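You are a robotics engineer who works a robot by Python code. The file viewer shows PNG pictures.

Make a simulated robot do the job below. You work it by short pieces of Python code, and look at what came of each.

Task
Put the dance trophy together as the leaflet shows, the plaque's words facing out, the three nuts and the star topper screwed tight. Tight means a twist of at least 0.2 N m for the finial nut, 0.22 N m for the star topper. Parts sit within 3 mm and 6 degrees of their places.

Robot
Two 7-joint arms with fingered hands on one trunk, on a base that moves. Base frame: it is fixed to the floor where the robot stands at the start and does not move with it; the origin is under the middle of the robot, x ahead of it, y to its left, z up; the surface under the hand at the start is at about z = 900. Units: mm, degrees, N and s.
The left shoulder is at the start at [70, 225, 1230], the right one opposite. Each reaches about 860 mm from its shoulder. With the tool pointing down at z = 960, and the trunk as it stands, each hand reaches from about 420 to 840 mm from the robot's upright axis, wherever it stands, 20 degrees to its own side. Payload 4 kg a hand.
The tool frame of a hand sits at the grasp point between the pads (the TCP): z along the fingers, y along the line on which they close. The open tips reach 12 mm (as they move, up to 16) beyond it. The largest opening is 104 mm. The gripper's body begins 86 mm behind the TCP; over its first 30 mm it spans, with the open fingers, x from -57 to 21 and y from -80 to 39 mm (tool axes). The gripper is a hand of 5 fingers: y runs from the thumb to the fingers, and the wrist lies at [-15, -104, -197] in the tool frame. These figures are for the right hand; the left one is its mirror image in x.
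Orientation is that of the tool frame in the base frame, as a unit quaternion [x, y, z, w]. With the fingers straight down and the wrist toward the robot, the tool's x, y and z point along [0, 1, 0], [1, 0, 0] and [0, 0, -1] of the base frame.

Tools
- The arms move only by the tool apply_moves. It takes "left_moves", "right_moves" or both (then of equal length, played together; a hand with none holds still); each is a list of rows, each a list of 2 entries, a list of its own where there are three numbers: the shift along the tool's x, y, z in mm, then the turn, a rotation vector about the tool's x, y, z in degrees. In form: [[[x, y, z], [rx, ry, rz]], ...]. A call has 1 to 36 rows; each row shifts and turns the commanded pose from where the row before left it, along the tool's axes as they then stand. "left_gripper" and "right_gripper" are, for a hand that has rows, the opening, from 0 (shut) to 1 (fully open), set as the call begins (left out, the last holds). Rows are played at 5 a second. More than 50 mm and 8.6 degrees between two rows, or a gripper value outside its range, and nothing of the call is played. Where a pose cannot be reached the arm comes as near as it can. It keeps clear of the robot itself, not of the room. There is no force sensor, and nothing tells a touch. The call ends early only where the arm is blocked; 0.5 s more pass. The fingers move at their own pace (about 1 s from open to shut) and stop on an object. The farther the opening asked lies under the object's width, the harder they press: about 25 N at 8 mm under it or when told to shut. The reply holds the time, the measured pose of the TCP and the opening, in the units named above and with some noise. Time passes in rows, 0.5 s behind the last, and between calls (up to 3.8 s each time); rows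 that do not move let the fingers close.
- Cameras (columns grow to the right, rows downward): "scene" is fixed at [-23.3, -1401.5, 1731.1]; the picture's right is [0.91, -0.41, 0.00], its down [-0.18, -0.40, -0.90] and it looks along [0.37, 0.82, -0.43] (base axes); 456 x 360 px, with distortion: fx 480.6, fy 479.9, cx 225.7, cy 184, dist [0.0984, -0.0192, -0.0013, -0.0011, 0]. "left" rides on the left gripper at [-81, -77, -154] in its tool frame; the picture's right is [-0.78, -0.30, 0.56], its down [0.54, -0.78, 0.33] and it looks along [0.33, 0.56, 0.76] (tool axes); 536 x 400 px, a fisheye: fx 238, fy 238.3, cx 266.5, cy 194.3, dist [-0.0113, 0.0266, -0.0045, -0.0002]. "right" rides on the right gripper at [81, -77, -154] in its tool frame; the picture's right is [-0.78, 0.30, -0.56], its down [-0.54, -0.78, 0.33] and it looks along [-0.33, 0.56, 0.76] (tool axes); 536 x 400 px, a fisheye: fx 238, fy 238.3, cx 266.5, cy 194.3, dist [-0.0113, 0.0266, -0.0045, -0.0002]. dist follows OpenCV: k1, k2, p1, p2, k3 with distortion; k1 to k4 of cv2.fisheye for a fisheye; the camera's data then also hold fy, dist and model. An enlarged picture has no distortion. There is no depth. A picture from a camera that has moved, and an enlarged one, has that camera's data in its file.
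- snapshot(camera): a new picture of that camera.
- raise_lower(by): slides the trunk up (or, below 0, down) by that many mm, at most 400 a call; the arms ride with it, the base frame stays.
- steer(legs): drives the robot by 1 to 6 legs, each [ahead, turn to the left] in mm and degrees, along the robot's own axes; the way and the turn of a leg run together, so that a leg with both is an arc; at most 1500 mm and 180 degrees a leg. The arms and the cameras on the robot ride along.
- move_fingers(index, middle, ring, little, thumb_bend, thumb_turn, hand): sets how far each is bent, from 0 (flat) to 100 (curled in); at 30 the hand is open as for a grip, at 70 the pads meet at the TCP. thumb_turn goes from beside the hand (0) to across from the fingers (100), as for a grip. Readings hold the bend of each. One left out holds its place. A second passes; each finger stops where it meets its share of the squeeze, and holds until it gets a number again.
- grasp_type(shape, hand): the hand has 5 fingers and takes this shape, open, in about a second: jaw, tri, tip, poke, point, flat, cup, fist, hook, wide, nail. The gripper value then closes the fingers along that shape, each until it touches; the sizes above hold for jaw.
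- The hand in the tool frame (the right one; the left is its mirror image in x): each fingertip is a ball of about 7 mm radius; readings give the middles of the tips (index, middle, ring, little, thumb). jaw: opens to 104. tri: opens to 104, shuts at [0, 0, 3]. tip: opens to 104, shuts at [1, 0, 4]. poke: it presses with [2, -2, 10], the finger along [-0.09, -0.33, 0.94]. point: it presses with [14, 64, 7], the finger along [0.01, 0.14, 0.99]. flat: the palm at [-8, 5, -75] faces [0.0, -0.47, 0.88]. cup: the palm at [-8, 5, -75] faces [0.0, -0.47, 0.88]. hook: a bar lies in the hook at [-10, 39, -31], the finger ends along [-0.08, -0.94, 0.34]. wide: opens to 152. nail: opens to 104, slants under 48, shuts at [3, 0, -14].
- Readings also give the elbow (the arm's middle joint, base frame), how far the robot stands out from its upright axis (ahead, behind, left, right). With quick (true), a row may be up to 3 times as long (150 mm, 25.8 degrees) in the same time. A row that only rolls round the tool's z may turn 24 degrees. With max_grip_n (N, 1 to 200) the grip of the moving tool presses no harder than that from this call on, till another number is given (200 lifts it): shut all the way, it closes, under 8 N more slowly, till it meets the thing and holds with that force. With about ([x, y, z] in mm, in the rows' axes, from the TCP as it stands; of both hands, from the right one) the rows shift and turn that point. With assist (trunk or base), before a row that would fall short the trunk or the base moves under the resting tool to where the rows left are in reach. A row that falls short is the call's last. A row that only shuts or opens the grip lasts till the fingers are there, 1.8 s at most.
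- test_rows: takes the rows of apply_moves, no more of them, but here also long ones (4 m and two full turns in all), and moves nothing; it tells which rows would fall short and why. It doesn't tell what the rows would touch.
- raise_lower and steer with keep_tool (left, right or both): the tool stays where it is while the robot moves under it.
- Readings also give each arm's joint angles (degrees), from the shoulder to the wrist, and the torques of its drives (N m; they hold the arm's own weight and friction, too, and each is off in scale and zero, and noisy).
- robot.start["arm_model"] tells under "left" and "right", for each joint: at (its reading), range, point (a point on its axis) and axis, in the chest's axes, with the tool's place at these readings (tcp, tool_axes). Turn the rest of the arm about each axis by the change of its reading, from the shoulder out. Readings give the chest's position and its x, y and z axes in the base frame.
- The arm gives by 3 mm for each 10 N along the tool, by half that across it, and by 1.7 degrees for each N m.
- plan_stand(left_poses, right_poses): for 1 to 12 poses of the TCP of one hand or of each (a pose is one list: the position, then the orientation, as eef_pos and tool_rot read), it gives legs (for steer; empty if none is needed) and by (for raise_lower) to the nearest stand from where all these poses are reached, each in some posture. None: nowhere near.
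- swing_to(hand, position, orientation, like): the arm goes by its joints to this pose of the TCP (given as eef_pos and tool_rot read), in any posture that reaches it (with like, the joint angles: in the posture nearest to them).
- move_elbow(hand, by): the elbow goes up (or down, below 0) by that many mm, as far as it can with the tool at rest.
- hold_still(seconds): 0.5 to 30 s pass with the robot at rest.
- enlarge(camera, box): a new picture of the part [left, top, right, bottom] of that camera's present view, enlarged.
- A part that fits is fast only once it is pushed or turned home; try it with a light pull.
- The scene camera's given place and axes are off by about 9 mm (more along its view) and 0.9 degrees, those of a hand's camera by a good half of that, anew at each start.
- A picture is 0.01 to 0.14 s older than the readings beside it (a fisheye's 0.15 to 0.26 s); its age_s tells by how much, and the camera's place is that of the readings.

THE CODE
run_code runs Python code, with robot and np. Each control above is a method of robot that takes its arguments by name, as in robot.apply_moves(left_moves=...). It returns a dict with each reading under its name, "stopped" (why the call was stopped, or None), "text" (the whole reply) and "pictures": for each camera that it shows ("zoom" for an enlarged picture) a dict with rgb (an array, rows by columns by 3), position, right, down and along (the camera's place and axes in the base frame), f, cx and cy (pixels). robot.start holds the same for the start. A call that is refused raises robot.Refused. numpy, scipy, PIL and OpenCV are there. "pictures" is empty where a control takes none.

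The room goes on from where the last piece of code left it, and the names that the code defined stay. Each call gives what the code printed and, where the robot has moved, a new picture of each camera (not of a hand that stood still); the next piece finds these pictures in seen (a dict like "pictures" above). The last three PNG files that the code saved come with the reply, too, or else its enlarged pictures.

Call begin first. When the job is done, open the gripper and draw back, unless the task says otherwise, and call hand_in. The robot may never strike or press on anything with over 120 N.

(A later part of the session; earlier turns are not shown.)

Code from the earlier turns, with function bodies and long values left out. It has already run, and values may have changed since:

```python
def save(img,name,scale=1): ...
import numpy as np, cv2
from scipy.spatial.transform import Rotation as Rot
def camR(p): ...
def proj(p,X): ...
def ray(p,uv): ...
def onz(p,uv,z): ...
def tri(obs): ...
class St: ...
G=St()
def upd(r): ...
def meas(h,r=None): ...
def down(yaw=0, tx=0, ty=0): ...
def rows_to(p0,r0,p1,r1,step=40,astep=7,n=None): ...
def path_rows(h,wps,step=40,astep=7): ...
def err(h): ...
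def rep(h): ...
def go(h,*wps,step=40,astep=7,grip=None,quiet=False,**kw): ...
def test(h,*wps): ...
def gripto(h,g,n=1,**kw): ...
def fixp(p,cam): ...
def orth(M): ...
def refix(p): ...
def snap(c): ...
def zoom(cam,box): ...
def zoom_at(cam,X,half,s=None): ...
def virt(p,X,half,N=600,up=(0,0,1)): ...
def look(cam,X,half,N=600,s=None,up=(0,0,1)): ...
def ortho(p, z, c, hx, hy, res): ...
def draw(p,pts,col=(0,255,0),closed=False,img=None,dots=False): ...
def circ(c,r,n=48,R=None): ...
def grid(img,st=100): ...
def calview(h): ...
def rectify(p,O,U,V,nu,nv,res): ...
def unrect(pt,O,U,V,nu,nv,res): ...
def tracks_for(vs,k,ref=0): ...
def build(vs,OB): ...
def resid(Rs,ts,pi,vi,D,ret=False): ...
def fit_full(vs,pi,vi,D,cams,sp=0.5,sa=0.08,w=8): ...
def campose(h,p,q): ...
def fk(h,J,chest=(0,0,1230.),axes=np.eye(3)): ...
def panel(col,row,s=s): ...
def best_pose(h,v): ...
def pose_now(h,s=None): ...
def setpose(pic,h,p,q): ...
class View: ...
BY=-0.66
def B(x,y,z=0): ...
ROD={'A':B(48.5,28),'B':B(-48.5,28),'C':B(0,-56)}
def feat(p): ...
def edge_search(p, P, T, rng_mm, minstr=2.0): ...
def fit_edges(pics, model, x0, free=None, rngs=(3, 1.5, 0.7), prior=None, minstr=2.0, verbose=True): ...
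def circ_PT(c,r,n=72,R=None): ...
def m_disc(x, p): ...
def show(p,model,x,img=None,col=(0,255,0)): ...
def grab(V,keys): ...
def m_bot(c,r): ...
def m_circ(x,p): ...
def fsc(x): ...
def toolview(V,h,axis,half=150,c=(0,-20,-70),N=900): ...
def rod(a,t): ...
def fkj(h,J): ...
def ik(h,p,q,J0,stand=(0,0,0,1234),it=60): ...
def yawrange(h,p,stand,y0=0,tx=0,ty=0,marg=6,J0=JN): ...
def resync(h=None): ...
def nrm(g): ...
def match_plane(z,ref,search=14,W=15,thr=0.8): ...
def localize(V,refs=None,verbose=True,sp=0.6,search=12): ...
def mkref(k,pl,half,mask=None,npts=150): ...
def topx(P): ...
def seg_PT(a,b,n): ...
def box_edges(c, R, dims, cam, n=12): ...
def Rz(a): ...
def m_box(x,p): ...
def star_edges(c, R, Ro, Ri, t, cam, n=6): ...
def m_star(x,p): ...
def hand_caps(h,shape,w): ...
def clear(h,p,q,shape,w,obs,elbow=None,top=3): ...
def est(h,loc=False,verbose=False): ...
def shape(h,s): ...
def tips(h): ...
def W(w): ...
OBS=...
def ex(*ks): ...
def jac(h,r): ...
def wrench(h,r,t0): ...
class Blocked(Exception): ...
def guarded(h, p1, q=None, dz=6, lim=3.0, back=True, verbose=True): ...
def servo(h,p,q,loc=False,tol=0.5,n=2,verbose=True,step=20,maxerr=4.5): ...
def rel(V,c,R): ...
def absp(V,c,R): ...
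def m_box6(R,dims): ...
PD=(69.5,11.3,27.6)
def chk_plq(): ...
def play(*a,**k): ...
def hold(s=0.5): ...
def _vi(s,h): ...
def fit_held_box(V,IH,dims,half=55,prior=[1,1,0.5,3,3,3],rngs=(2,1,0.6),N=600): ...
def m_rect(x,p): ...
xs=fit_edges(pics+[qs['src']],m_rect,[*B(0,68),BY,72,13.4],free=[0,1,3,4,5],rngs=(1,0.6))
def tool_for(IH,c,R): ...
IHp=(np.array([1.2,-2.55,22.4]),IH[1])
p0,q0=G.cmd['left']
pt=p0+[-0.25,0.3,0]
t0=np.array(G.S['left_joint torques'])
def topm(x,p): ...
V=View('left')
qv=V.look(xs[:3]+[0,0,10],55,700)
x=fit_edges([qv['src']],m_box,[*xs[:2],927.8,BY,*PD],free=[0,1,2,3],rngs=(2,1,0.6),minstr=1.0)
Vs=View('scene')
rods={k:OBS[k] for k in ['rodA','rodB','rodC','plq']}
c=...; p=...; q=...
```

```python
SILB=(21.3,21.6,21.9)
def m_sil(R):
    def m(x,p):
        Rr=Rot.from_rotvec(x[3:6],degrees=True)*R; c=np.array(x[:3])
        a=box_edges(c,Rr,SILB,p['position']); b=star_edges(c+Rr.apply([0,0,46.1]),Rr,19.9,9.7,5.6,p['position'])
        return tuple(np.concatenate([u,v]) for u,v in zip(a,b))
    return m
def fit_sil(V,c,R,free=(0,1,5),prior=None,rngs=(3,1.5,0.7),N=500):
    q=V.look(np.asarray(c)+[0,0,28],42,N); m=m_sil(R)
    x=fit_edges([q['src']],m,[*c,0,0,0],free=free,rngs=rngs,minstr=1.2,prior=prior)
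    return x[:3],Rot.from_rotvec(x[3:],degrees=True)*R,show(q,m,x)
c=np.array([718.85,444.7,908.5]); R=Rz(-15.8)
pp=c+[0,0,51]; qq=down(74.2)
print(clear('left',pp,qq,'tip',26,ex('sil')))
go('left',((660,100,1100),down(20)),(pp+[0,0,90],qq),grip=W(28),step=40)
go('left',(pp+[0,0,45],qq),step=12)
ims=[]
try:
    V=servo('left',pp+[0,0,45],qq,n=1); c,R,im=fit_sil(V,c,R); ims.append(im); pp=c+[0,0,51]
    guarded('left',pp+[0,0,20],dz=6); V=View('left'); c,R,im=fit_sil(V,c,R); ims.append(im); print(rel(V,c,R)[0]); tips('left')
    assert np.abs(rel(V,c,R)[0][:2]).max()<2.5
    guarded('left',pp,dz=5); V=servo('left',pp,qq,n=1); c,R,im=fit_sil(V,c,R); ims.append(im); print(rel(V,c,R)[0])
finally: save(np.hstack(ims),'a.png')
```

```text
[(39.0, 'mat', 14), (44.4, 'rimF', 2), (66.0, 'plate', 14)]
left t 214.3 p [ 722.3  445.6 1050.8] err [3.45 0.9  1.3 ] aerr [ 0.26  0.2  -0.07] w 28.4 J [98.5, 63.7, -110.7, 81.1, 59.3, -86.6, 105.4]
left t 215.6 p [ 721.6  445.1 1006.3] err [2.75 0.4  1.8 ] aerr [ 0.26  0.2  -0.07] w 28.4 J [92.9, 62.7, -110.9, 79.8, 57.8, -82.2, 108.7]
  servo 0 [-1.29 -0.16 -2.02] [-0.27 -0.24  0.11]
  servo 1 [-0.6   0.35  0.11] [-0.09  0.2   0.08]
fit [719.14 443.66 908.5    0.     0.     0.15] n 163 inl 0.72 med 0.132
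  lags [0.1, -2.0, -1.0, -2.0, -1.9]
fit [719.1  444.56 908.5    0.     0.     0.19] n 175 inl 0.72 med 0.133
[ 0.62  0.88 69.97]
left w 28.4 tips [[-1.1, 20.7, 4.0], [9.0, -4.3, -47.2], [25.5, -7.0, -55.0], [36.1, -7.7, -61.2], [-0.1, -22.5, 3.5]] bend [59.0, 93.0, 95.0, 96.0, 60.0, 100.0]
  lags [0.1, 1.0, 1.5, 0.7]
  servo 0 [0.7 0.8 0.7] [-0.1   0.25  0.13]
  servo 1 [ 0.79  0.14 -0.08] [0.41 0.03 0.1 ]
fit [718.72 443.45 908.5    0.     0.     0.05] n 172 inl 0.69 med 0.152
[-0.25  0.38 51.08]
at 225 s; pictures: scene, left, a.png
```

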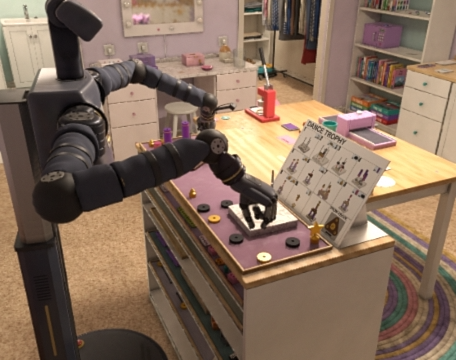

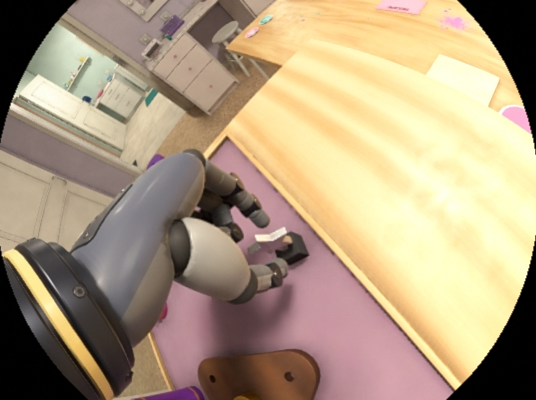

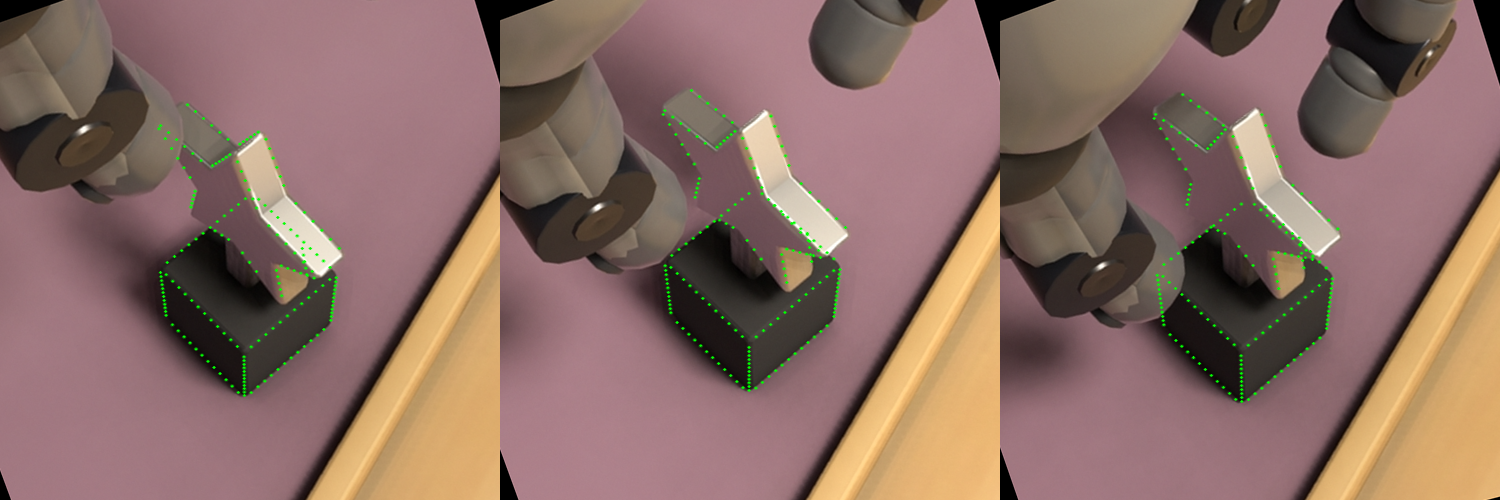

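```python
p,q=G.cmd['left']; go('left',(p+q.apply([0,1.5,0]),q),quiet=True)
gripto('left',0,6,max_grip_n=8); tips('left')
V0=View('left'); c0,R0_,im0=fit_sil(V0,c,R,free=range(6),prior=[2,2,.3,4,4,4]); IH=rel(V0,c0,R0_); print(IH[0],R0_.as_euler('xyz',degrees=True))
p,q=G.cmd['left']; go('left',(p+[0,0,25],q),step=8); V=View('left'); tips('left')
c1,R1,im1=fit_sil(V,*absp(V,*IH),free=range(6),prior=[2,2,.3,4,4,4]); IH=rel(V,c1,R1); print(IH[0],R1.as_euler('xyz',degrees=True))
save(np.hstack([im0,im1]),'a.png')
```

```text
left w 5.2 tips [[-0.6, 10.0, 4.6], [7.8, -2.8, -57.1], [25.1, -6.2, -64.4], [36.0, -6.4, -69.4], [0.7, -7.6, 3.3]] bend [68.0, 100.0, 100.0, 100.0, 69.0, 100.0]
fit [719.75 441.21 914.18   0.8    1.68  -0.47] n 146 inl 0.53 med 0.223
[-1.51 -3.26 46.37] [  0.32   1.84 -15.88]
left t 229.6 p [720.1 444.6 984.4] err [ 1.34 -0.37 -0.17] aerr [ 0.03 -0.15 -0.08] w 5.2 J [88.8, 62.3, -109.7, 78.5, 56.9, -79.2, 110.2]
left w 5.2 tips [[-0.6, 10.0, 4.6], [8.3, -2.4, -59.3], [24.7, -4.2, -66.5], [36.6, -5.0, -70.7], [0.7, -7.6, 3.3]] bend [68.0, 100.0, 100.0, 100.0, 69.0, 100.0]
fit [718.29 444.82 932.01  -4.1   -0.09  -2.04] n 173 inl 0.68 med 0.106
[ 0.92 -0.74 52.29] [ -3.57   0.57 -18.04]
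at 230 s; pictures: scene, left, a.png
```

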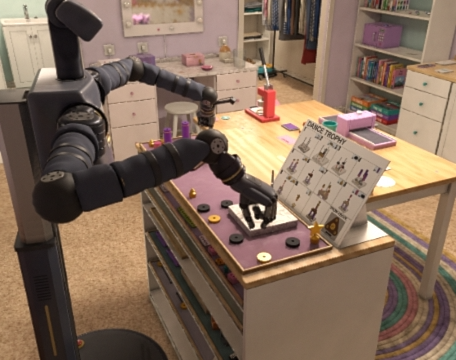

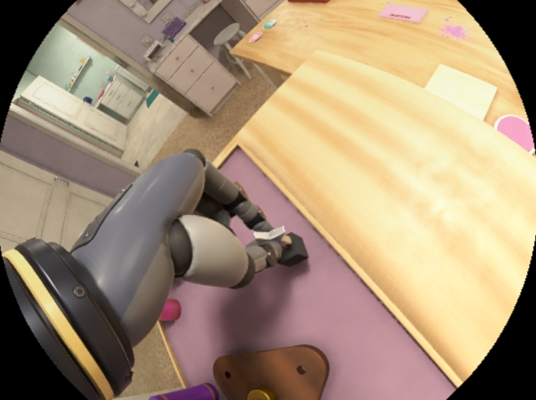

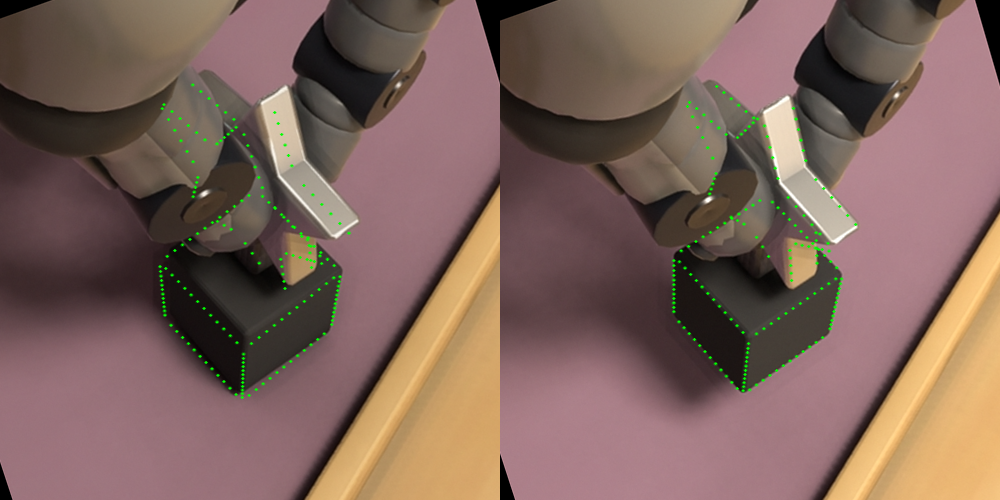

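```python
c1,R1,im1=fit_sil(V,np.array([*c1[:2],V.p[2]-51.2]),R1,free=[0,1,3,4,5],rngs=(2,1,0.6)); IH=rel(V,c1,R1); print(IH[0],R1.as_euler('xyz',degrees=True))
MID=np.array([650,125,909.])
p,q=tool_for(IH,MID+[0,0,25],Rz(8))
print(test('left',(G.cmd['left'][0]+[0,0,50],None),((690,260,1030),q),(p,q)))
go('left',(G.cmd['left'][0]+[0,0,50],None),((690,260,1030),q),(p+[0,0,30],q),(p,q,10),step=25)
V=View('left'); c1,R1,im1=fit_sil(V,*absp(V,*IH),free=[0,1,3,4,5],rngs=(2,1,0.6)); IH=rel(V,c1,R1); print(IH[0],R1.as_euler('xyz',degrees=True))
G.cmd['left']=(V.p,V.q); p,q=tool_for(IH,MID+[0,0,4],Rz(8)); guarded('left',p,q,dz=7)
V=servo('left',p,q,n=1)
def press_to(h,dzs,lim=1.2,loc=False):
    p0,q0=G.cmd[h]
    for dz in dzs:
        go(h,(p0-[0,0,dz],q0),quiet=True); V=est(h,loc); lag=V.p[2]-(p0[2]-dz); print('  dz',dz,'z',round(V.p[2],2),'lag',round(lag,2))
        if lag>lim: break
    return V
V=press_to('left',[2,3.5,5,6.5])
c1,R1,im2=fit_sil(V,*absp(V,*IH),free=[0,1,3,4,5],rngs=(2,1,0.6)); print(c1,R1.as_euler('xyz',degrees=True))
save(np.hstack([im1,im2]),'a.png')
```

```text
fit [718.59 444.39 933.1   -0.43  -0.51  -0.48] n 168 inl 0.74 med 0.118
[ 0.51 -1.07 51.21] [ -3.82  -0.05 -18.52]
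every row is in reach
left fingertips at the last pose, as now bent (base frame): [[652.0, 134.0, 981.0], [646.0, 116.0, 1043.0], [630.0, 110.0, 1050.0], [618.0, 107.0, 1055.0], [654.0, 117.0, 981.0]]
left t 234.3 p [652.9 121.7 984.8] err [ 2.26 -1.34 -0.38] aerr [ 0.16  0.31 -0.04] w 4.4 J [93.7, 19.4, -120.1, 76.2, 90.6, -102.4, 165.3]
fit [651.89 125.13 934.15   0.66  -0.28   1.51] n 169 inl 0.75 med 0.107
[-0.05 -0.74 51.23] [ 0.78 -0.07  9.5 ]
  lags [0.5, 1.2, 0.8, -1.1]
  servo 0 [-0.38 -1.5   1.13] [-0.18  0.12 -0.06]
  servo 1 [ 0.84 -0.35  0.57] [-0.2   0.09 -0.07]
  dz 2 z 961.8 lag 0.17
  dz 3.5 z 959.89 lag -0.23
  dz 5 z 959.16 lag 0.53
  dz 6.5 z 958.85 lag 1.72
fit [649.93 125.19 907.66  -0.18   0.01  -0.16] n 167 inl 0.74 med 0.109
[649.93 125.19 907.66] [ 0.   -0.15  7.91]
at 243 s; pictures: scene, left, a.png
```

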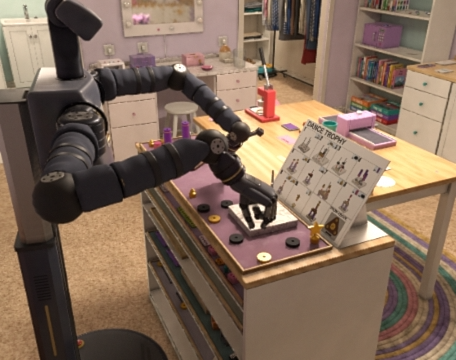

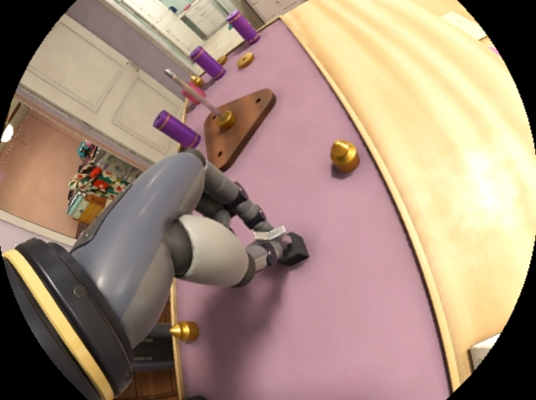

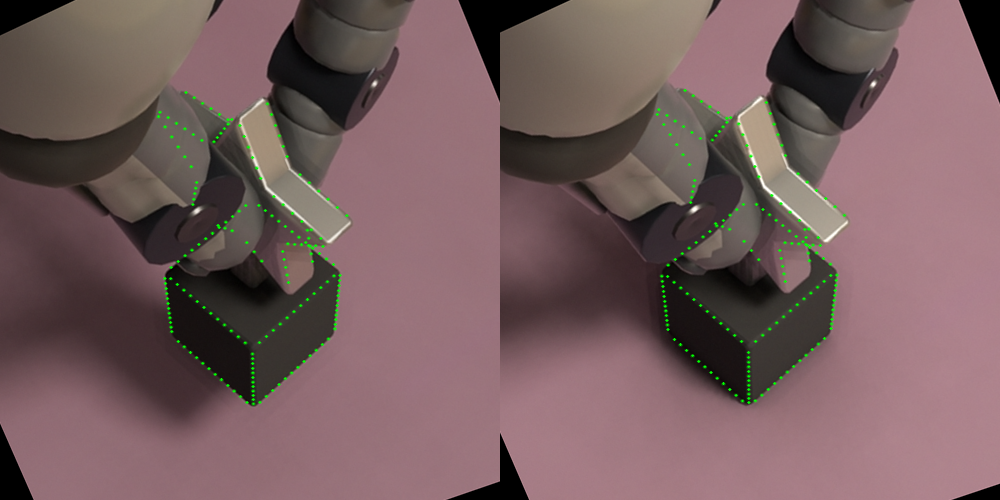

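```python
p,q=G.cmd['left']; go('left',(p+[0,0,1.2],q),quiet=True)
gripto('left',W(28),4); tips('left')
p,q=G.cmd['left']; go('left',(p+[0,0,35],q),step=8)
V=View('left'); c,R,im0=fit_sil(V,np.array([650,125,908.5]),Rz(8))
yaw=R.as_euler('xyz',degrees=True)[2]
qq=down(yaw-90,-4,8); pp=c+[0,0,48]-qq.apply([0,0,3.5])
print(test('left',(c+[0,0,110],down(20)),(pp+[0,0,55],qq),(pp,qq)))
go('left',(c+[0,0,110],down(70)),(c+[0,0,110],down(0)),(pp+[0,0,55],qq))
ims=[im0]
try:
    V=servo('left',pp+[0,0,45],qq,n=1,maxerr=7); c,R,im=fit_sil(V,c,R); ims.append(im); pp=c+[0,0,48]-qq.apply([0,0,3.5])
    guarded('left',pp+[0,0,20],dz=6); V=View('left'); c,R,im=fit_sil(V,c,R); ims.append(im); d=rel(V,c+[0,0,68],R)[0]; print(d); tips('left')
    assert np.abs(d[:2]).max()<2.5
    guarded('left',pp,dz=5); V=servo('left',pp,qq,n=1); c,R,im=fit_sil(V,c,R); ims.append(im); print(rel(V,c+[0,0,48],R)[0])
finally: save(np.hstack(ims),'a.png')
```

```text
left w 28.7 tips [[0.2, 20.6, 3.9], [9.3, -3.9, -46.7], [25.5, -7.1, -55.7], [35.8, -9.2, -62.5], [-0.1, -21.0, 2.4]] bend [59.0, 93.0, 95.0, 96.0, 59.0, 100.0]
left t 246.0 p [648.7 122.9 995. ] err [-0.8  -0.65  1.67] aerr [-0.06 -0.12  0.02] w 28.7 J [94.6, 20.8, -118.9, 79.2, 89.9, -102.9, 165.5]
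fit [649.44 124.59 908.5    0.     0.    -0.03] n 173 inl 0.65 med 0.137
every row is in reach
left fingertips at the last pose, as now bent (base frame): [[653.0, 103.0, 958.0], [651.0, 131.0, 1008.0], [665.0, 137.0, 1018.0], [675.0, 141.0, 1026.0], [647.0, 144.0, 956.0]]
left t 253.0 p [ 649.9  125.7 1015.8] err [0.98 0.94 0.84] aerr [-0.01  0.23 -0.16] w 28.7 J [92.7, 60.2, -110.4, 99.4, 115.4, -36.0, -52.5]
  servo 0 [ -0.32   0.24 -11.08] [ 0.07 -0.13  0.14]
  servo 1 [ 0.05 -0.44  1.09] [ 0.2   0.06 -0.23]
fit [650.13 124.76 908.5    0.     0.    -0.32] n 181 inl 0.64 med 0.172
  lags [0.4, 0.3, -0.3, 1.7]
fit [649.6 125.  908.5   0.    0.    0.1] n 171 inl 0.62 med 0.175
[-0.53 -0.12  4.62]
left w 28.7 tips [[0.2, 20.6, 3.9], [9.4, -2.7, -47.0], [25.2, -6.3, -54.3], [35.8, -9.2, -62.5], [-0.1, -21.0, 2.4]] bend [59.0, 93.0, 95.0, 96.0, 59.0, 100.0]
  lags [-0.1, 0.1, 0.1, -1.0]
  servo 0 [ 0.67  0.79 -0.57] [ 0.15 -0.01 -0.22]
  servo 1 [ 0.03 -0.26 -0.71] [ 0.16  0.03 -0.19]
fit [649.18 124.75 908.5    0.     0.    -0.35] n 173 inl 0.6 med 0.202
[-1.04  0.09  4.08]
at 262 s; pictures: scene, left, a.png
```

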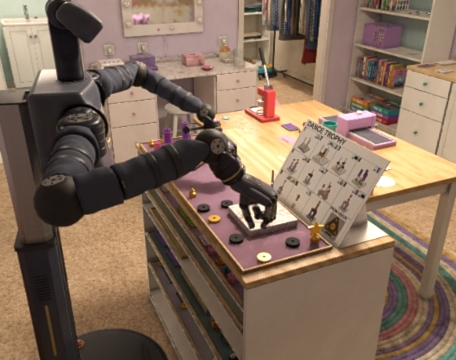

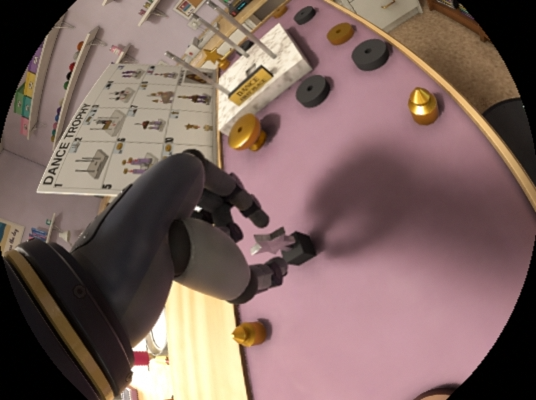

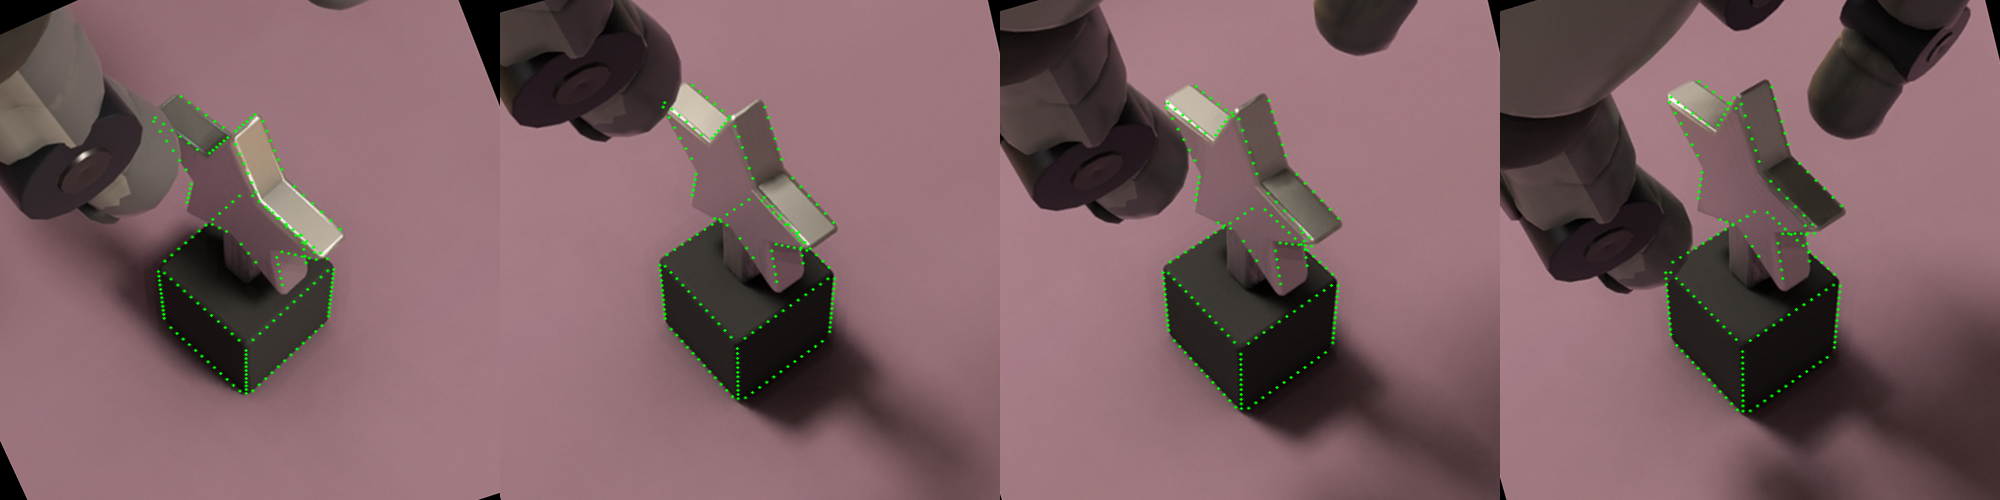

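```python
gripto('left',0,6,max_grip_n=8); tips('left')
V0=View('left'); zc0=c[2]
IH=rel(V0,c,R)
p,q=G.cmd['left']; go('left',(p+[0,0,25],q),step=8); V=View('left'); tips('left')
c1,R1,im1=fit_sil(V,*absp(V,*IH),free=[0,1,3,4,5]); IH=rel(V,c1,R1); print(IH[0],R1.as_euler('xyz',degrees=True))
PK=np.array([648.65,-181.1,927.8]); RB=Rz(-0.57)
p,q=tool_for(IH,PK,RB); print(p,(down(-90).inv()*q).as_rotvec(degrees=True))
for dz in [0,20,50,80,110]: print(dz,clear('left',p+[0,0,dz],q,'tip',18,rods))
print(test('left',((650,100,1140),q),(p+[0,0,160],q),(p,q)))
OBSR=((520,-360,1060),down(25)); print(test('right',((470,-480,1130),down(0)),OBSR)); print(clear('right',np.array(OBSR[0]),OBSR[1],'tip',10,OBS))
save(im1,'a.png')
```

```text
left w 3.8 tips [[-1.9, 7.6, 3.9], [8.9, -2.8, -58.9], [24.5, -4.9, -64.5], [36.1, -6.2, -70.4], [-0.1, -8.8, 2.7]] bend [69.0, 100.0, 100.0, 100.0, 68.0, 100.0]
left t 266.5 p [650.7 124.4 984.9] err [ 1.11 -0.79 -0.77] aerr [ 0.04 -0.09 -0.  ] w 3.8 J [87.4, 59.7, -108.2, 97.8, 113.9, -33.7, -53.8]
left w 3.8 tips [[-1.9, 7.6, 3.9], [8.9, -1.3, -58.5], [24.5, -4.9, -64.5], [37.5, -4.3, -70.8], [-0.1, -8.8, 2.7]] bend [69.0, 100.0, 100.0, 100.0, 68.0, 100.0]
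fit [649.46 125.61 932.69   0.87  -0.86  -3.76] n 166 inl 0.72 med 0.132
[-7.88 -4.74 51.33] [ 0.77 -0.93  3.63]
[ 650.21 -181.31  979.92] [-4.63  7.18 -4.04]
0 [(8.4, 'rodC', 0), (9.7, 'rodA', 18), (9.9, 'rodB', 12)]
20 [(8.4, 'rodC', 0), (11.6, 'rodA', 11), (13.3, 'rodB', 12)]
50 [(8.4, 'rodC', 0), (16.5, 'rodA', 10), (19.4, 'rodB', 12)]
80 [(17.0, 'rodC', 1), (29.0, 'rodB', 13), (36.2, 'rodA', 7)]
110 [(33.0, 'rodC', 1), (40.0, 'rodA', 14), (41.3, 'rodB', 14)]
every row is in reach
left fingertips at the last pose, as now bent (base frame): [[649.0, -190.0, 976.0], [651.0, -175.0, 1037.0], [666.0, -170.0, 1046.0], [677.0, -169.0, 1053.0], [650.0, -173.0, 975.0]]
every row is in reach
right fingertips at the last pose, as now bent (base frame): [[530.0, -353.0, 1057.0], [520.0, -369.0, 1108.0], [524.0, -385.0, 1116.0], [528.0, -395.0, 1122.0], [508.0, -365.0, 1058.0]]
[(130.5, 'g2', 2), (134.0, 'rodC', 0), (138.2, 'rimR', 14)]
at 267 s; pictures: scene, left, a.png
```

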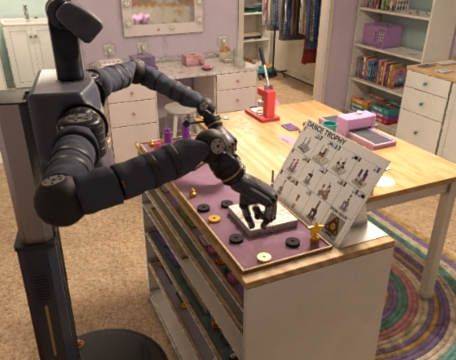

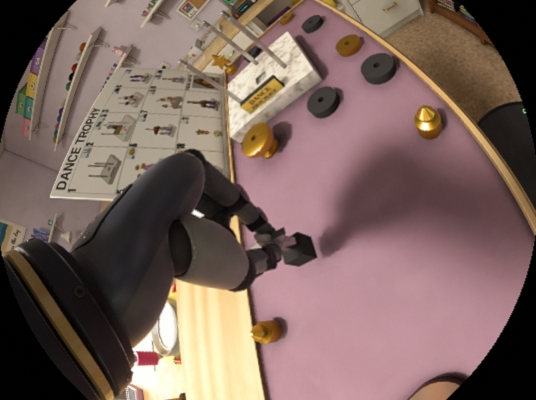

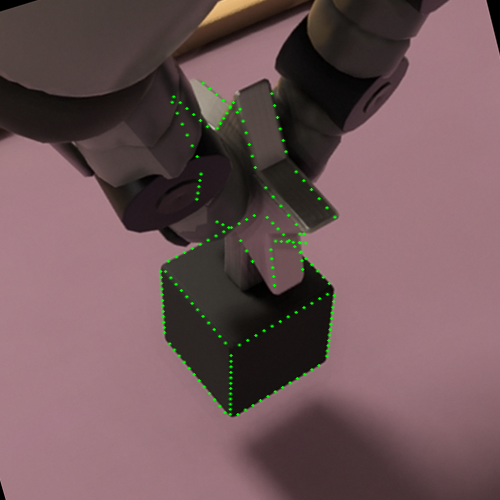

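```python
go('right',((470,-480,1130),down(0)),OBSR)
pt,qt=tool_for(IH,PK,RB)
go('left',(G.cmd['left'][0]+[0,0,60],None),((650,100,1140),qt),(pt+[0,0,165],qt),step=25)
V=servo('left',pt+[0,0,160],qt,loc=True,n=1,maxerr=7)
c1,R1,im1=fit_sil(V,*absp(V,*IH),free=[0,1,3,4,5]); IH=rel(V,c1,R1); print(IH[0],R1.as_euler('xyz',degrees=True))
pt,qt=tool_for(IH,PK,RB)
guarded('left',pt+[0,0,60],qt,dz=12)
V=servo('left',pt+[0,0,55],qt,loc=True,n=1)
Vr=est('right',True,True)
def handdots(q,h,shape,w,p,qq,im=None):
    im=q['rgb'].copy() if im is None else im
    for a,b,r in hand_caps(h,shape,w)[:19]: draw(q,[p+qq.apply(a),p+qq.apply(b)],img=im,col=(0,255,255))
    return im
a=Vr.look(B(0,0,100),110,800); b=V.look(B(0,0,90),110,800)
save(np.hstack([handdots(a,'left','tip',6,V.p,V.q),handdots(b,'left','tip',6,V.p,V.q)]),'a.png')
```

```text
right t 269.2 p [ 518.1 -358.  1062. ] err [-1.9  2.   2. ] aerr [ 0.    0.   -0.09] w 10.3 J [79.4, 74.9, -85.5, 116.6, 79.7, -49.4, 8.6]
left t 273.6 p [ 647.5 -181.7 1142.1] err [-2.71 -0.39 -2.82] aerr [ 0.3  -0.05 -0.35] w 3.0 J [103.0, 15.5, -104.2, 78.7, 112.3, -40.6, -22.0]
  servo 0 [ 1.48 -0.53 -2.95] [-0.23  0.    0.31]
  servo 1 [-0.73 -0.78 -0.2 ] [-0.2  -0.02 -0.19]
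fit [ 648.91 -180.92 1088.     -0.45    0.44    2.03] n 166 inl 0.73 med 0.137
[-8.38 -4.   51.33] [-0.25  0.47  1.65]
  lags [-0.6, -0.3, -1.3, -1.7, 0.1, -0.0, -1.8, 0.7, -1.8]
  servo 0 [-0.81  1.42 -6.12] [ 0.35 -0.02 -0.03]
  servo 1 [-0.22 -0.33 -0.65] [-0.13  0.19  0.01]
loc right [83, 56, 109] corr [ 0.15 -0.34  0.02 -0.01  0.05 -0.02] res 0.04
at 282 s; pictures: scene, right, left, a.png
```

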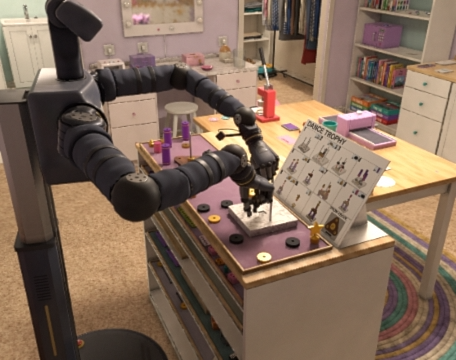

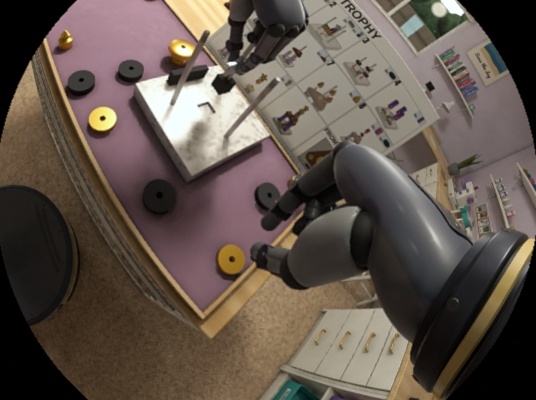

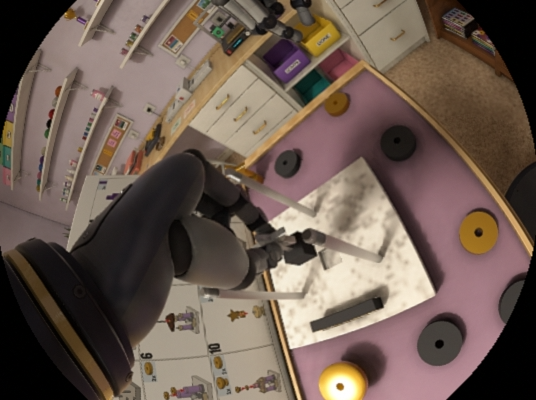

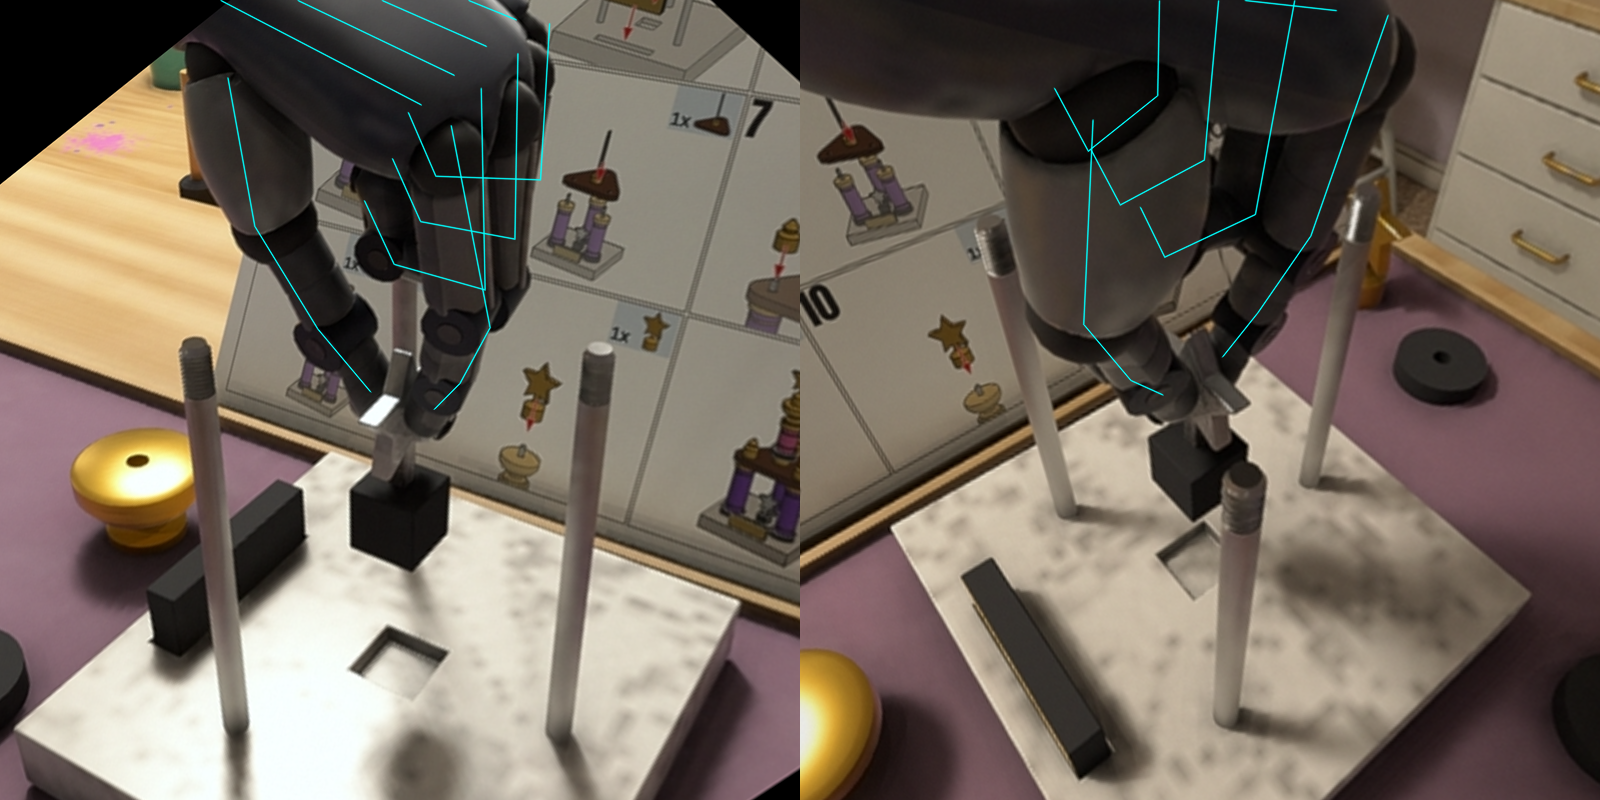

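```python
def stereo_sil(V,IH,usecube=True):
    c,R=absp(V,*IH); Vr=est('right',True)
    qa=V.look(c+[0,0,25],42,500); qb=Vr.look(c+[0,0,25],42,500); m=m_sil(R)
    x=fit_edges([qa['src'],qb['src']],m,[*c,0,0,0],rngs=(2,1,0.6),minstr=1.2)
    c,R=x[:3],Rot.from_rotvec(x[3:],degrees=True)*R
    print('  star-pocket',c-PK,R.as_euler('xyz',degrees=True))
    return c,R,np.hstack([show(qa,m,x),show(qb,m,x)])
ims=[]
try:
    c,R,im=stereo_sil(V,IH); ims.append(im); IH=rel(V,c,R); print(IH[0])
    pt,qt=tool_for(IH,PK,RB)
    guarded('left',pt+[0,0,10],qt,dz=6)
    V=servo('left',pt+[0,0,9],qt,loc=True,n=1)
    c,R,im=stereo_sil(V,IH); IH=rel(V,c,R); print(IH[0]); pt,qt=tool_for(IH,PK,RB)
    V=servo('left',pt+[0,0,8],qt,loc=True,n=3,tol=0.35)
    c,R,im=stereo_sil(V,IH); ims.append(im); IH=rel(V,c,R)
finally: save(np.vstack(ims),'a.png')
```

```text
fit [ 649.19 -180.97  983.1     0.17    1.01    1.37] n 343 inl 0.69 med 0.15
  star-pocket [ 0.54  0.13 55.3 ] [0.3  0.83 0.8 ]
[-8.28 -3.7  51.71]
  lags [-1.5, -0.5, -1.4, -1.1, -2.4, -0.4, -1.6, -0.1]
  servo 0 [ 0.29  1.07 -0.1 ] [0.15 0.02 0.12]
  servo 1 [ 0.21 -0.67  0.3 ] [0.15 0.02 0.13]
fit [ 648.2  -181.25  936.09   -0.84    0.23    0.22] n 330 inl 0.66 med 0.131
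  star-pocket [-0.45 -0.15  8.29] [-0.99  0.19 -0.48]
[-8.6  -3.05 52.13]
  servo 0 [ 0.26 -0.76 -0.27] [ 0.99 -0.2  -0.09]
  servo 1 [-0.43 -0.1  -0.47] [-0.14 -0.26 -0.08]
  servo 2 [-0.25  0.26 -0.13] [ 0.07  0.17 -0.09]
  servo 3 [ 0.26 -0.53 -0.03] [-0.07 -0.05 -0.09]
fit [ 648.59 -179.85  936.12    0.86   -0.24   -1.45] n 332 inl 0.66 med 0.157
  star-pocket [-0.06  1.25  8.32] [ 0.94 -0.16 -1.93]
at 292 s; pictures: scene, left, a.png
```

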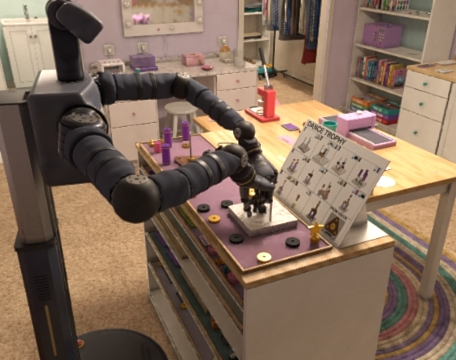

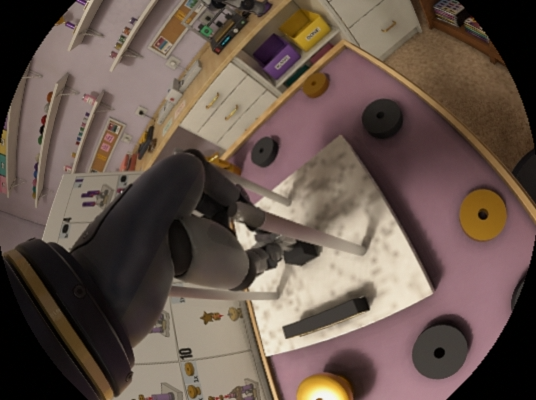

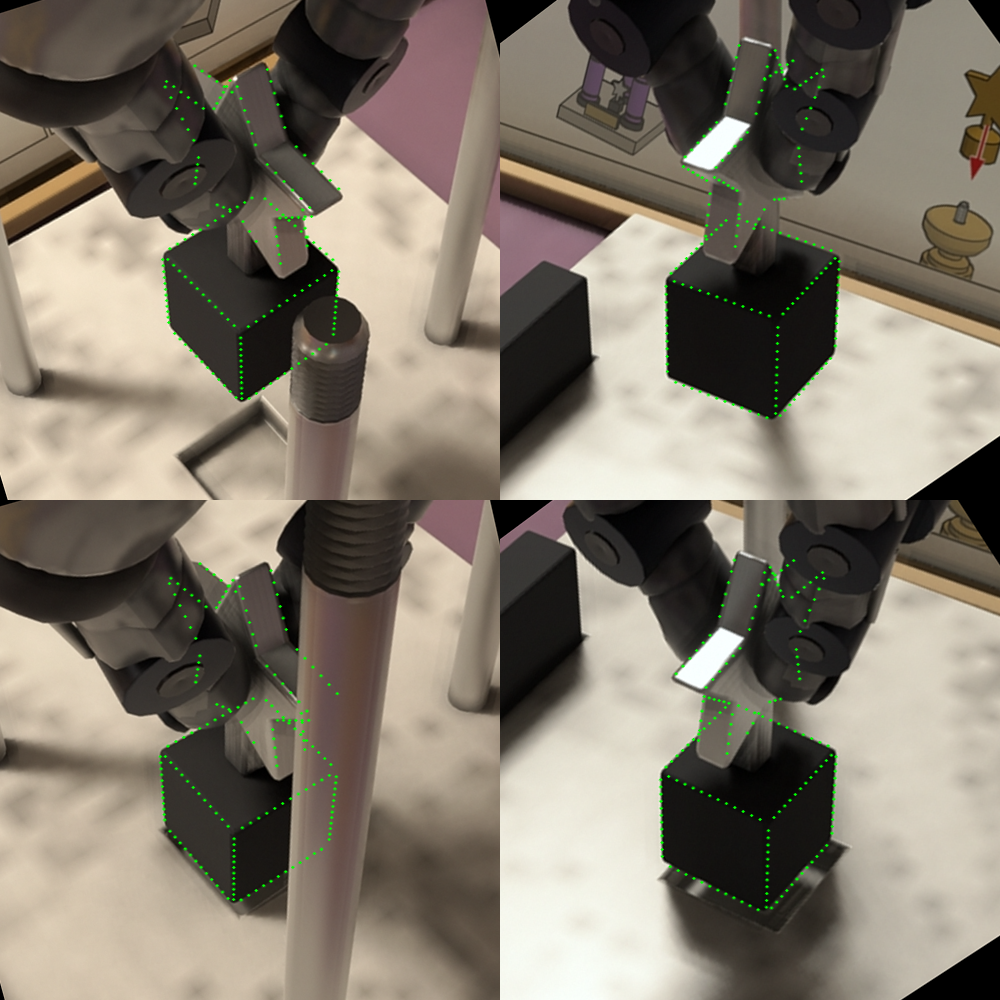

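```python
import io,contextlib
def quiet(f,*a,**k):
    with contextlib.redirect_stdout(io.StringIO()): return f(*a,**k)
p,q=G.cmd['left']; zt=c[2]-PK[2]
q=Rz(1.0)*q
for i in range(9):
    e=PK-c; gain=0.8 if c[2]-PK[2]>4.5 else 0.0
    p=p+[gain*e[0],gain*e[1],-1.2 if i>0 else -0.6]
    go('left',(p,q),quiet=True); V=est('left',True)
    c,R,im=quiet(stereo_sil,V,IH); IH=rel(V,c,R); lag=V.p[2]-p[2]
    print(i,c-PK,R.as_euler('xyz',degrees=True),'lag',round(lag,2),IH[0])
    if lag>1.8: break
save(im,'a.png')
```

```text
0 [-0.46 -0.04  7.21] [ 1.04  0.09 -0.84] lag -0.4 [-8.17 -3.64 51.98]
1 [-0.33 -0.29  5.97] [ 0.99  0.12 -1.47] lag -0.38 [-8.16 -3.66 52.04]
2 [0.35 0.84 4.76] [ 1.41 -0.21 -1.36] lag -0.2 [-7.74 -3.87 52.29]
3 [ 0.12 -0.56  3.18] [ 1.19 -0.37 -2.06] lag -0.58 [-7.68 -3.86 52.29]
4 [0.41 0.2  2.17] [ 1.19 -0.04 -1.9 ] lag -0.45 [-8.08 -3.85 52.18]
5 [ 0.74 -0.12  0.82] [ 1.08 -0.02 -2.52] lag -0.53 [-7.95 -3.67 52.27]
6 [ 0.8  -0.32 -0.33] [ 1.11 -0.04 -2.56] lag -0.6 [-8.02 -3.75 52.14]
7 [ 0.38 -0.52 -0.49] [ 0.4  -0.4  -2.13] lag 0.14 [-7.72 -3.24 51.91]
8 [ 0.41 -0.51 -0.54] [ 0.2  -0.32 -2.16] lag 0.93 [-7.73 -3.07 51.55]
at 301 s; pictures: scene, left, a.png
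```

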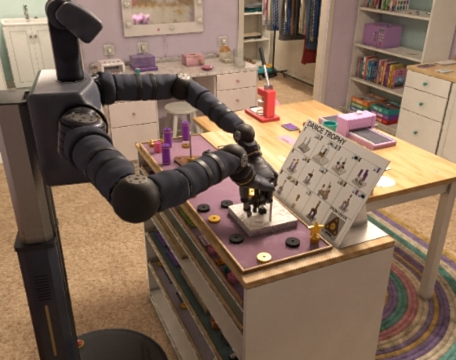

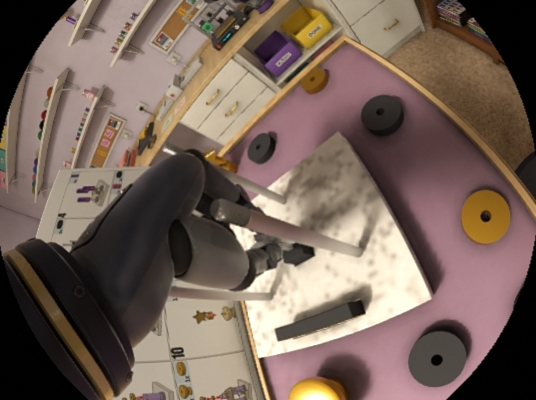

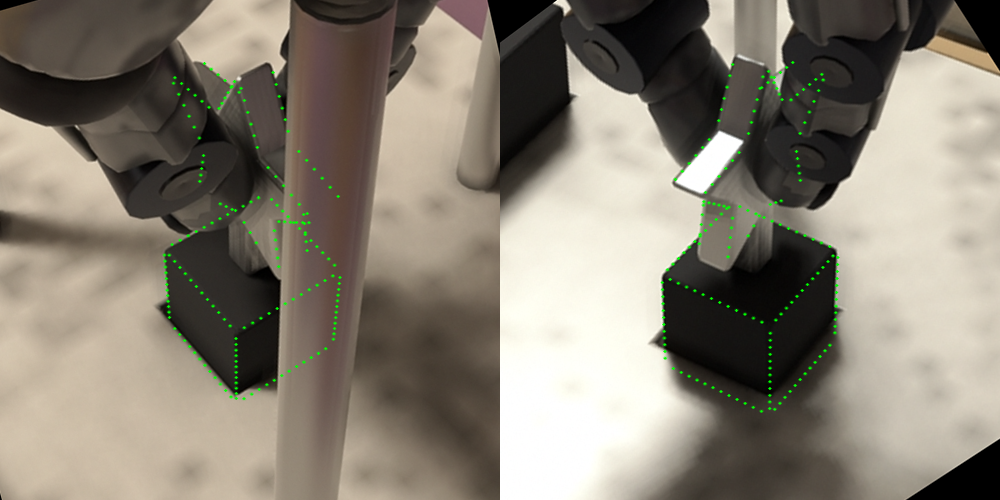

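```python
p,q=G.cmd['left']; go('left',(p+[0,0,0.8],q),quiet=True)
gripto('left',W(17),4); tips('left')
p,q=G.cmd['left']; guarded('left',p+[0,0,30],dz=6); guarded('left',p+[0,0,125],dz=16)
go('left',((620,0,1140),down(-45)),((580,150,1140),down(0)))
Vr=est('right',True,True); c,R,im=fit_sil(Vr,PK,RB,free=[0,1,3,4,5]); print(c-PK,R.as_euler('xyz',degrees=True))
OBS['sil']=(PK[0],PK[1],0,40,22,994); OBS['silc']=(PK[0],PK[1],0,22,22,950)
save(np.hstack([im,Vr.look(B(0,0,30),110,500)['rgb']]),'a.png')
# disc placement study
for k,h,yaws in [('A','right',[-60,-30,0,30,60,90]),('B','right',[-90,-60,-30,0,30,60]),('C','right',[-60,-30,0,30,60])]:
    for ty in [-20,-27]:
        for y in yaws:
            q=down(y,0,ty); c=ROD[k]+[0,0,9]; p=c-q.apply([0,0,3.5])
            print(k,ty,y,clear(h,p,q,'tip',54,{kk:OBS[kk] for kk in ['rodA','rodB','rodC','plq','sil','leaf','leaf2','leaf3','cup']}))
```

```text
left w 16.4 tips [[-0.9, 14.7, 4.1], [8.7, -4.1, -46.8], [25.1, -7.0, -55.9], [36.1, -8.0, -61.6], [0.7, -15.9, 3.0]] bend [63.0, 93.0, 95.0, 96.0, 64.0, 100.0]
  lags [1.7, 1.9, -0.1, 0.1, 0.3]
  lags [1.5, -0.1, -0.2, 2.1, 1.9, -0.2]
left t 313.9 p [ 580.   151.8 1141.2] err [0.  1.8 1.2] aerr [-0.08 -0.41 -0.32] w 16.7 J [127.1, 60.4, -123.0, 133.0, 64.9, -72.5, 86.0]
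loc right [87, 110, 109] corr [ 0.16 -0.21 -0.17  0.03  0.14  0.01] res 0.039
fit [ 648.45 -181.95  927.8    -0.33    0.06   -0.91] n 167 inl 0.72 med 0.13
[-0.2  -0.85  0.  ] [-0.33  0.05 -1.48]
A -20 -60 [(-13.7, 'rodA', 18), (-9.8, 'plq', 14), (8.5, 'sil', 10)]
A -20 -30 [(-13.7, 'rodA', 18), (-1.5, 'plq', 13), (11.8, 'sil', 10)]
A -20 0 [(-13.7, 'rodA', 18), (4.0, 'rodB', 19), (8.0, 'sil', 14)]
A -20 30 [(-17.2, 'rodB', 19), (-13.7, 'rodA', 18), (-9.3, 'sil', 14)]
A -20 60 [(-20.6, 'sil', 13), (-13.7, 'rodA', 18), (4.0, 'rodC', 19)]
A -20 90 [(-17.2, 'rodC', 19), (-13.7, 'rodA', 18), (-8.4, 'sil', 12)]
A -27 -60 [(-9.7, 'rodA', 7), (-9.1, 'plq', 14), (14.7, 'leaf2', 20)]
A -27 -30 [(-9.7, 'rodA', 7), (-3.7, 'plq', 13), (15.1, 'leaf', 0)]
A -27 0 [(-9.7, 'rodA', 7), (8.0, 'sil', 14), (11.2, 'plq', 13)]
A -27 30 [(-23.5, 'rodB', 19), (-9.7, 'rodA', 7), (-9.3, 'sil', 14)]
A -27 60 [(-20.6, 'sil', 13), (-9.7, 'rodA', 7), (-9.4, 'rodB', 19)]
A -27 90 [(-23.5, 'rodC', 19), (-10.5, 'sil', 12), (-9.7, 'rodA', 7)]
B -20 -90 [(-13.7, 'rodB', 18), (-3.3, 'sil', 0), (-1.9, 'plq', 13)]
B -20 -60 [(-16.0, 'sil', 0), (-13.7, 'rodB', 18), (16.6, 'plq', 13)]
B -20 -30 [(-13.7, 'rodB', 18), (-10.1, 'sil', 1), (28.9, 'rodA', 0)]
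B -20 0 [(-13.7, 'rodB', 18), (-2.5, 'sil', 6), (15.0, 'plq', 1)]
B -20 30 [(-13.7, 'rodB', 18), (-5.6, 'plq', 1), (2.4, 'sil', 10)]
B -20 60 [(-13.7, 'rodB', 18), (-12.0, 'plq', 1), (8.8, 'sil', 10)]
B -27 -90 [(-9.7, 'rodB', 7), (-5.2, 'sil', 0), (-4.1, 'plq', 13)]
B -27 -60 [(-18.6, 'sil', 0), (-9.7, 'rodB', 7), (13.7, 'plq', 13)]
B -27 -30 [(-9.7, 'rodB', 7), (-9.1, 'sil', 1), (26.1, 'rodA', 0)]
B -27 0 [(-9.7, 'rodB', 7), (3.0, 'sil', 6), (11.6, 'plq', 1)]
B -27 30 [(-9.7, 'rodB', 7), (-7.3, 'plq', 1), (9.1, 'sil', 10)]
B -27 60 [(-11.5, 'plq', 1), (-9.7, 'rodB', 7), (16.0, 'sil', 10)]
C -20 -60 [(-14.6, 'sil', 12), (-13.7, 'rodC', 18), (4.0, 'rodB', 19)]
C -20 -30 [(-17.2, 'rodB', 19), (-13.7, 'rodC', 18), (-8.7, 'sil', 12)]
C -20 0 [(-13.7, 'rodC', 18), (7.2, 'rodB', 19), (12.7, 'sil', 12)]
C -20 30 [(-13.7, 'rodC', 18), (-4.2, 'sil', 0), (28.9, 'rodA', 0)]
C -20 60 [(-19.8, 'sil', 0), (-13.7, 'rodC', 18), (32.5, 'rodB', 0)]
C -27 -60 [(-18.0, 'sil', 12), (-9.7, 'rodC', 7), (-9.4, 'rodA', 19)]
C -27 -30 [(-23.5, 'rodB', 19), (-13.5, 'sil', 12), (-9.7, 'rodC', 7)]
C -27 0 [(-9.7, 'rodC', 7), (-9.4, 'rodB', 19), (7.3, 'sil', 12)]
C -27 30 [(-9.7, 'rodC', 7), (-8.9, 'sil', 0), (26.1, 'rodA', 0)]
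C -27 60 [(-19.5, 'sil', 0), (-9.7, 'rodC', 7), (23.9, 'rodB', 0)]
at 314 s; pictures: scene, left, a.png
```

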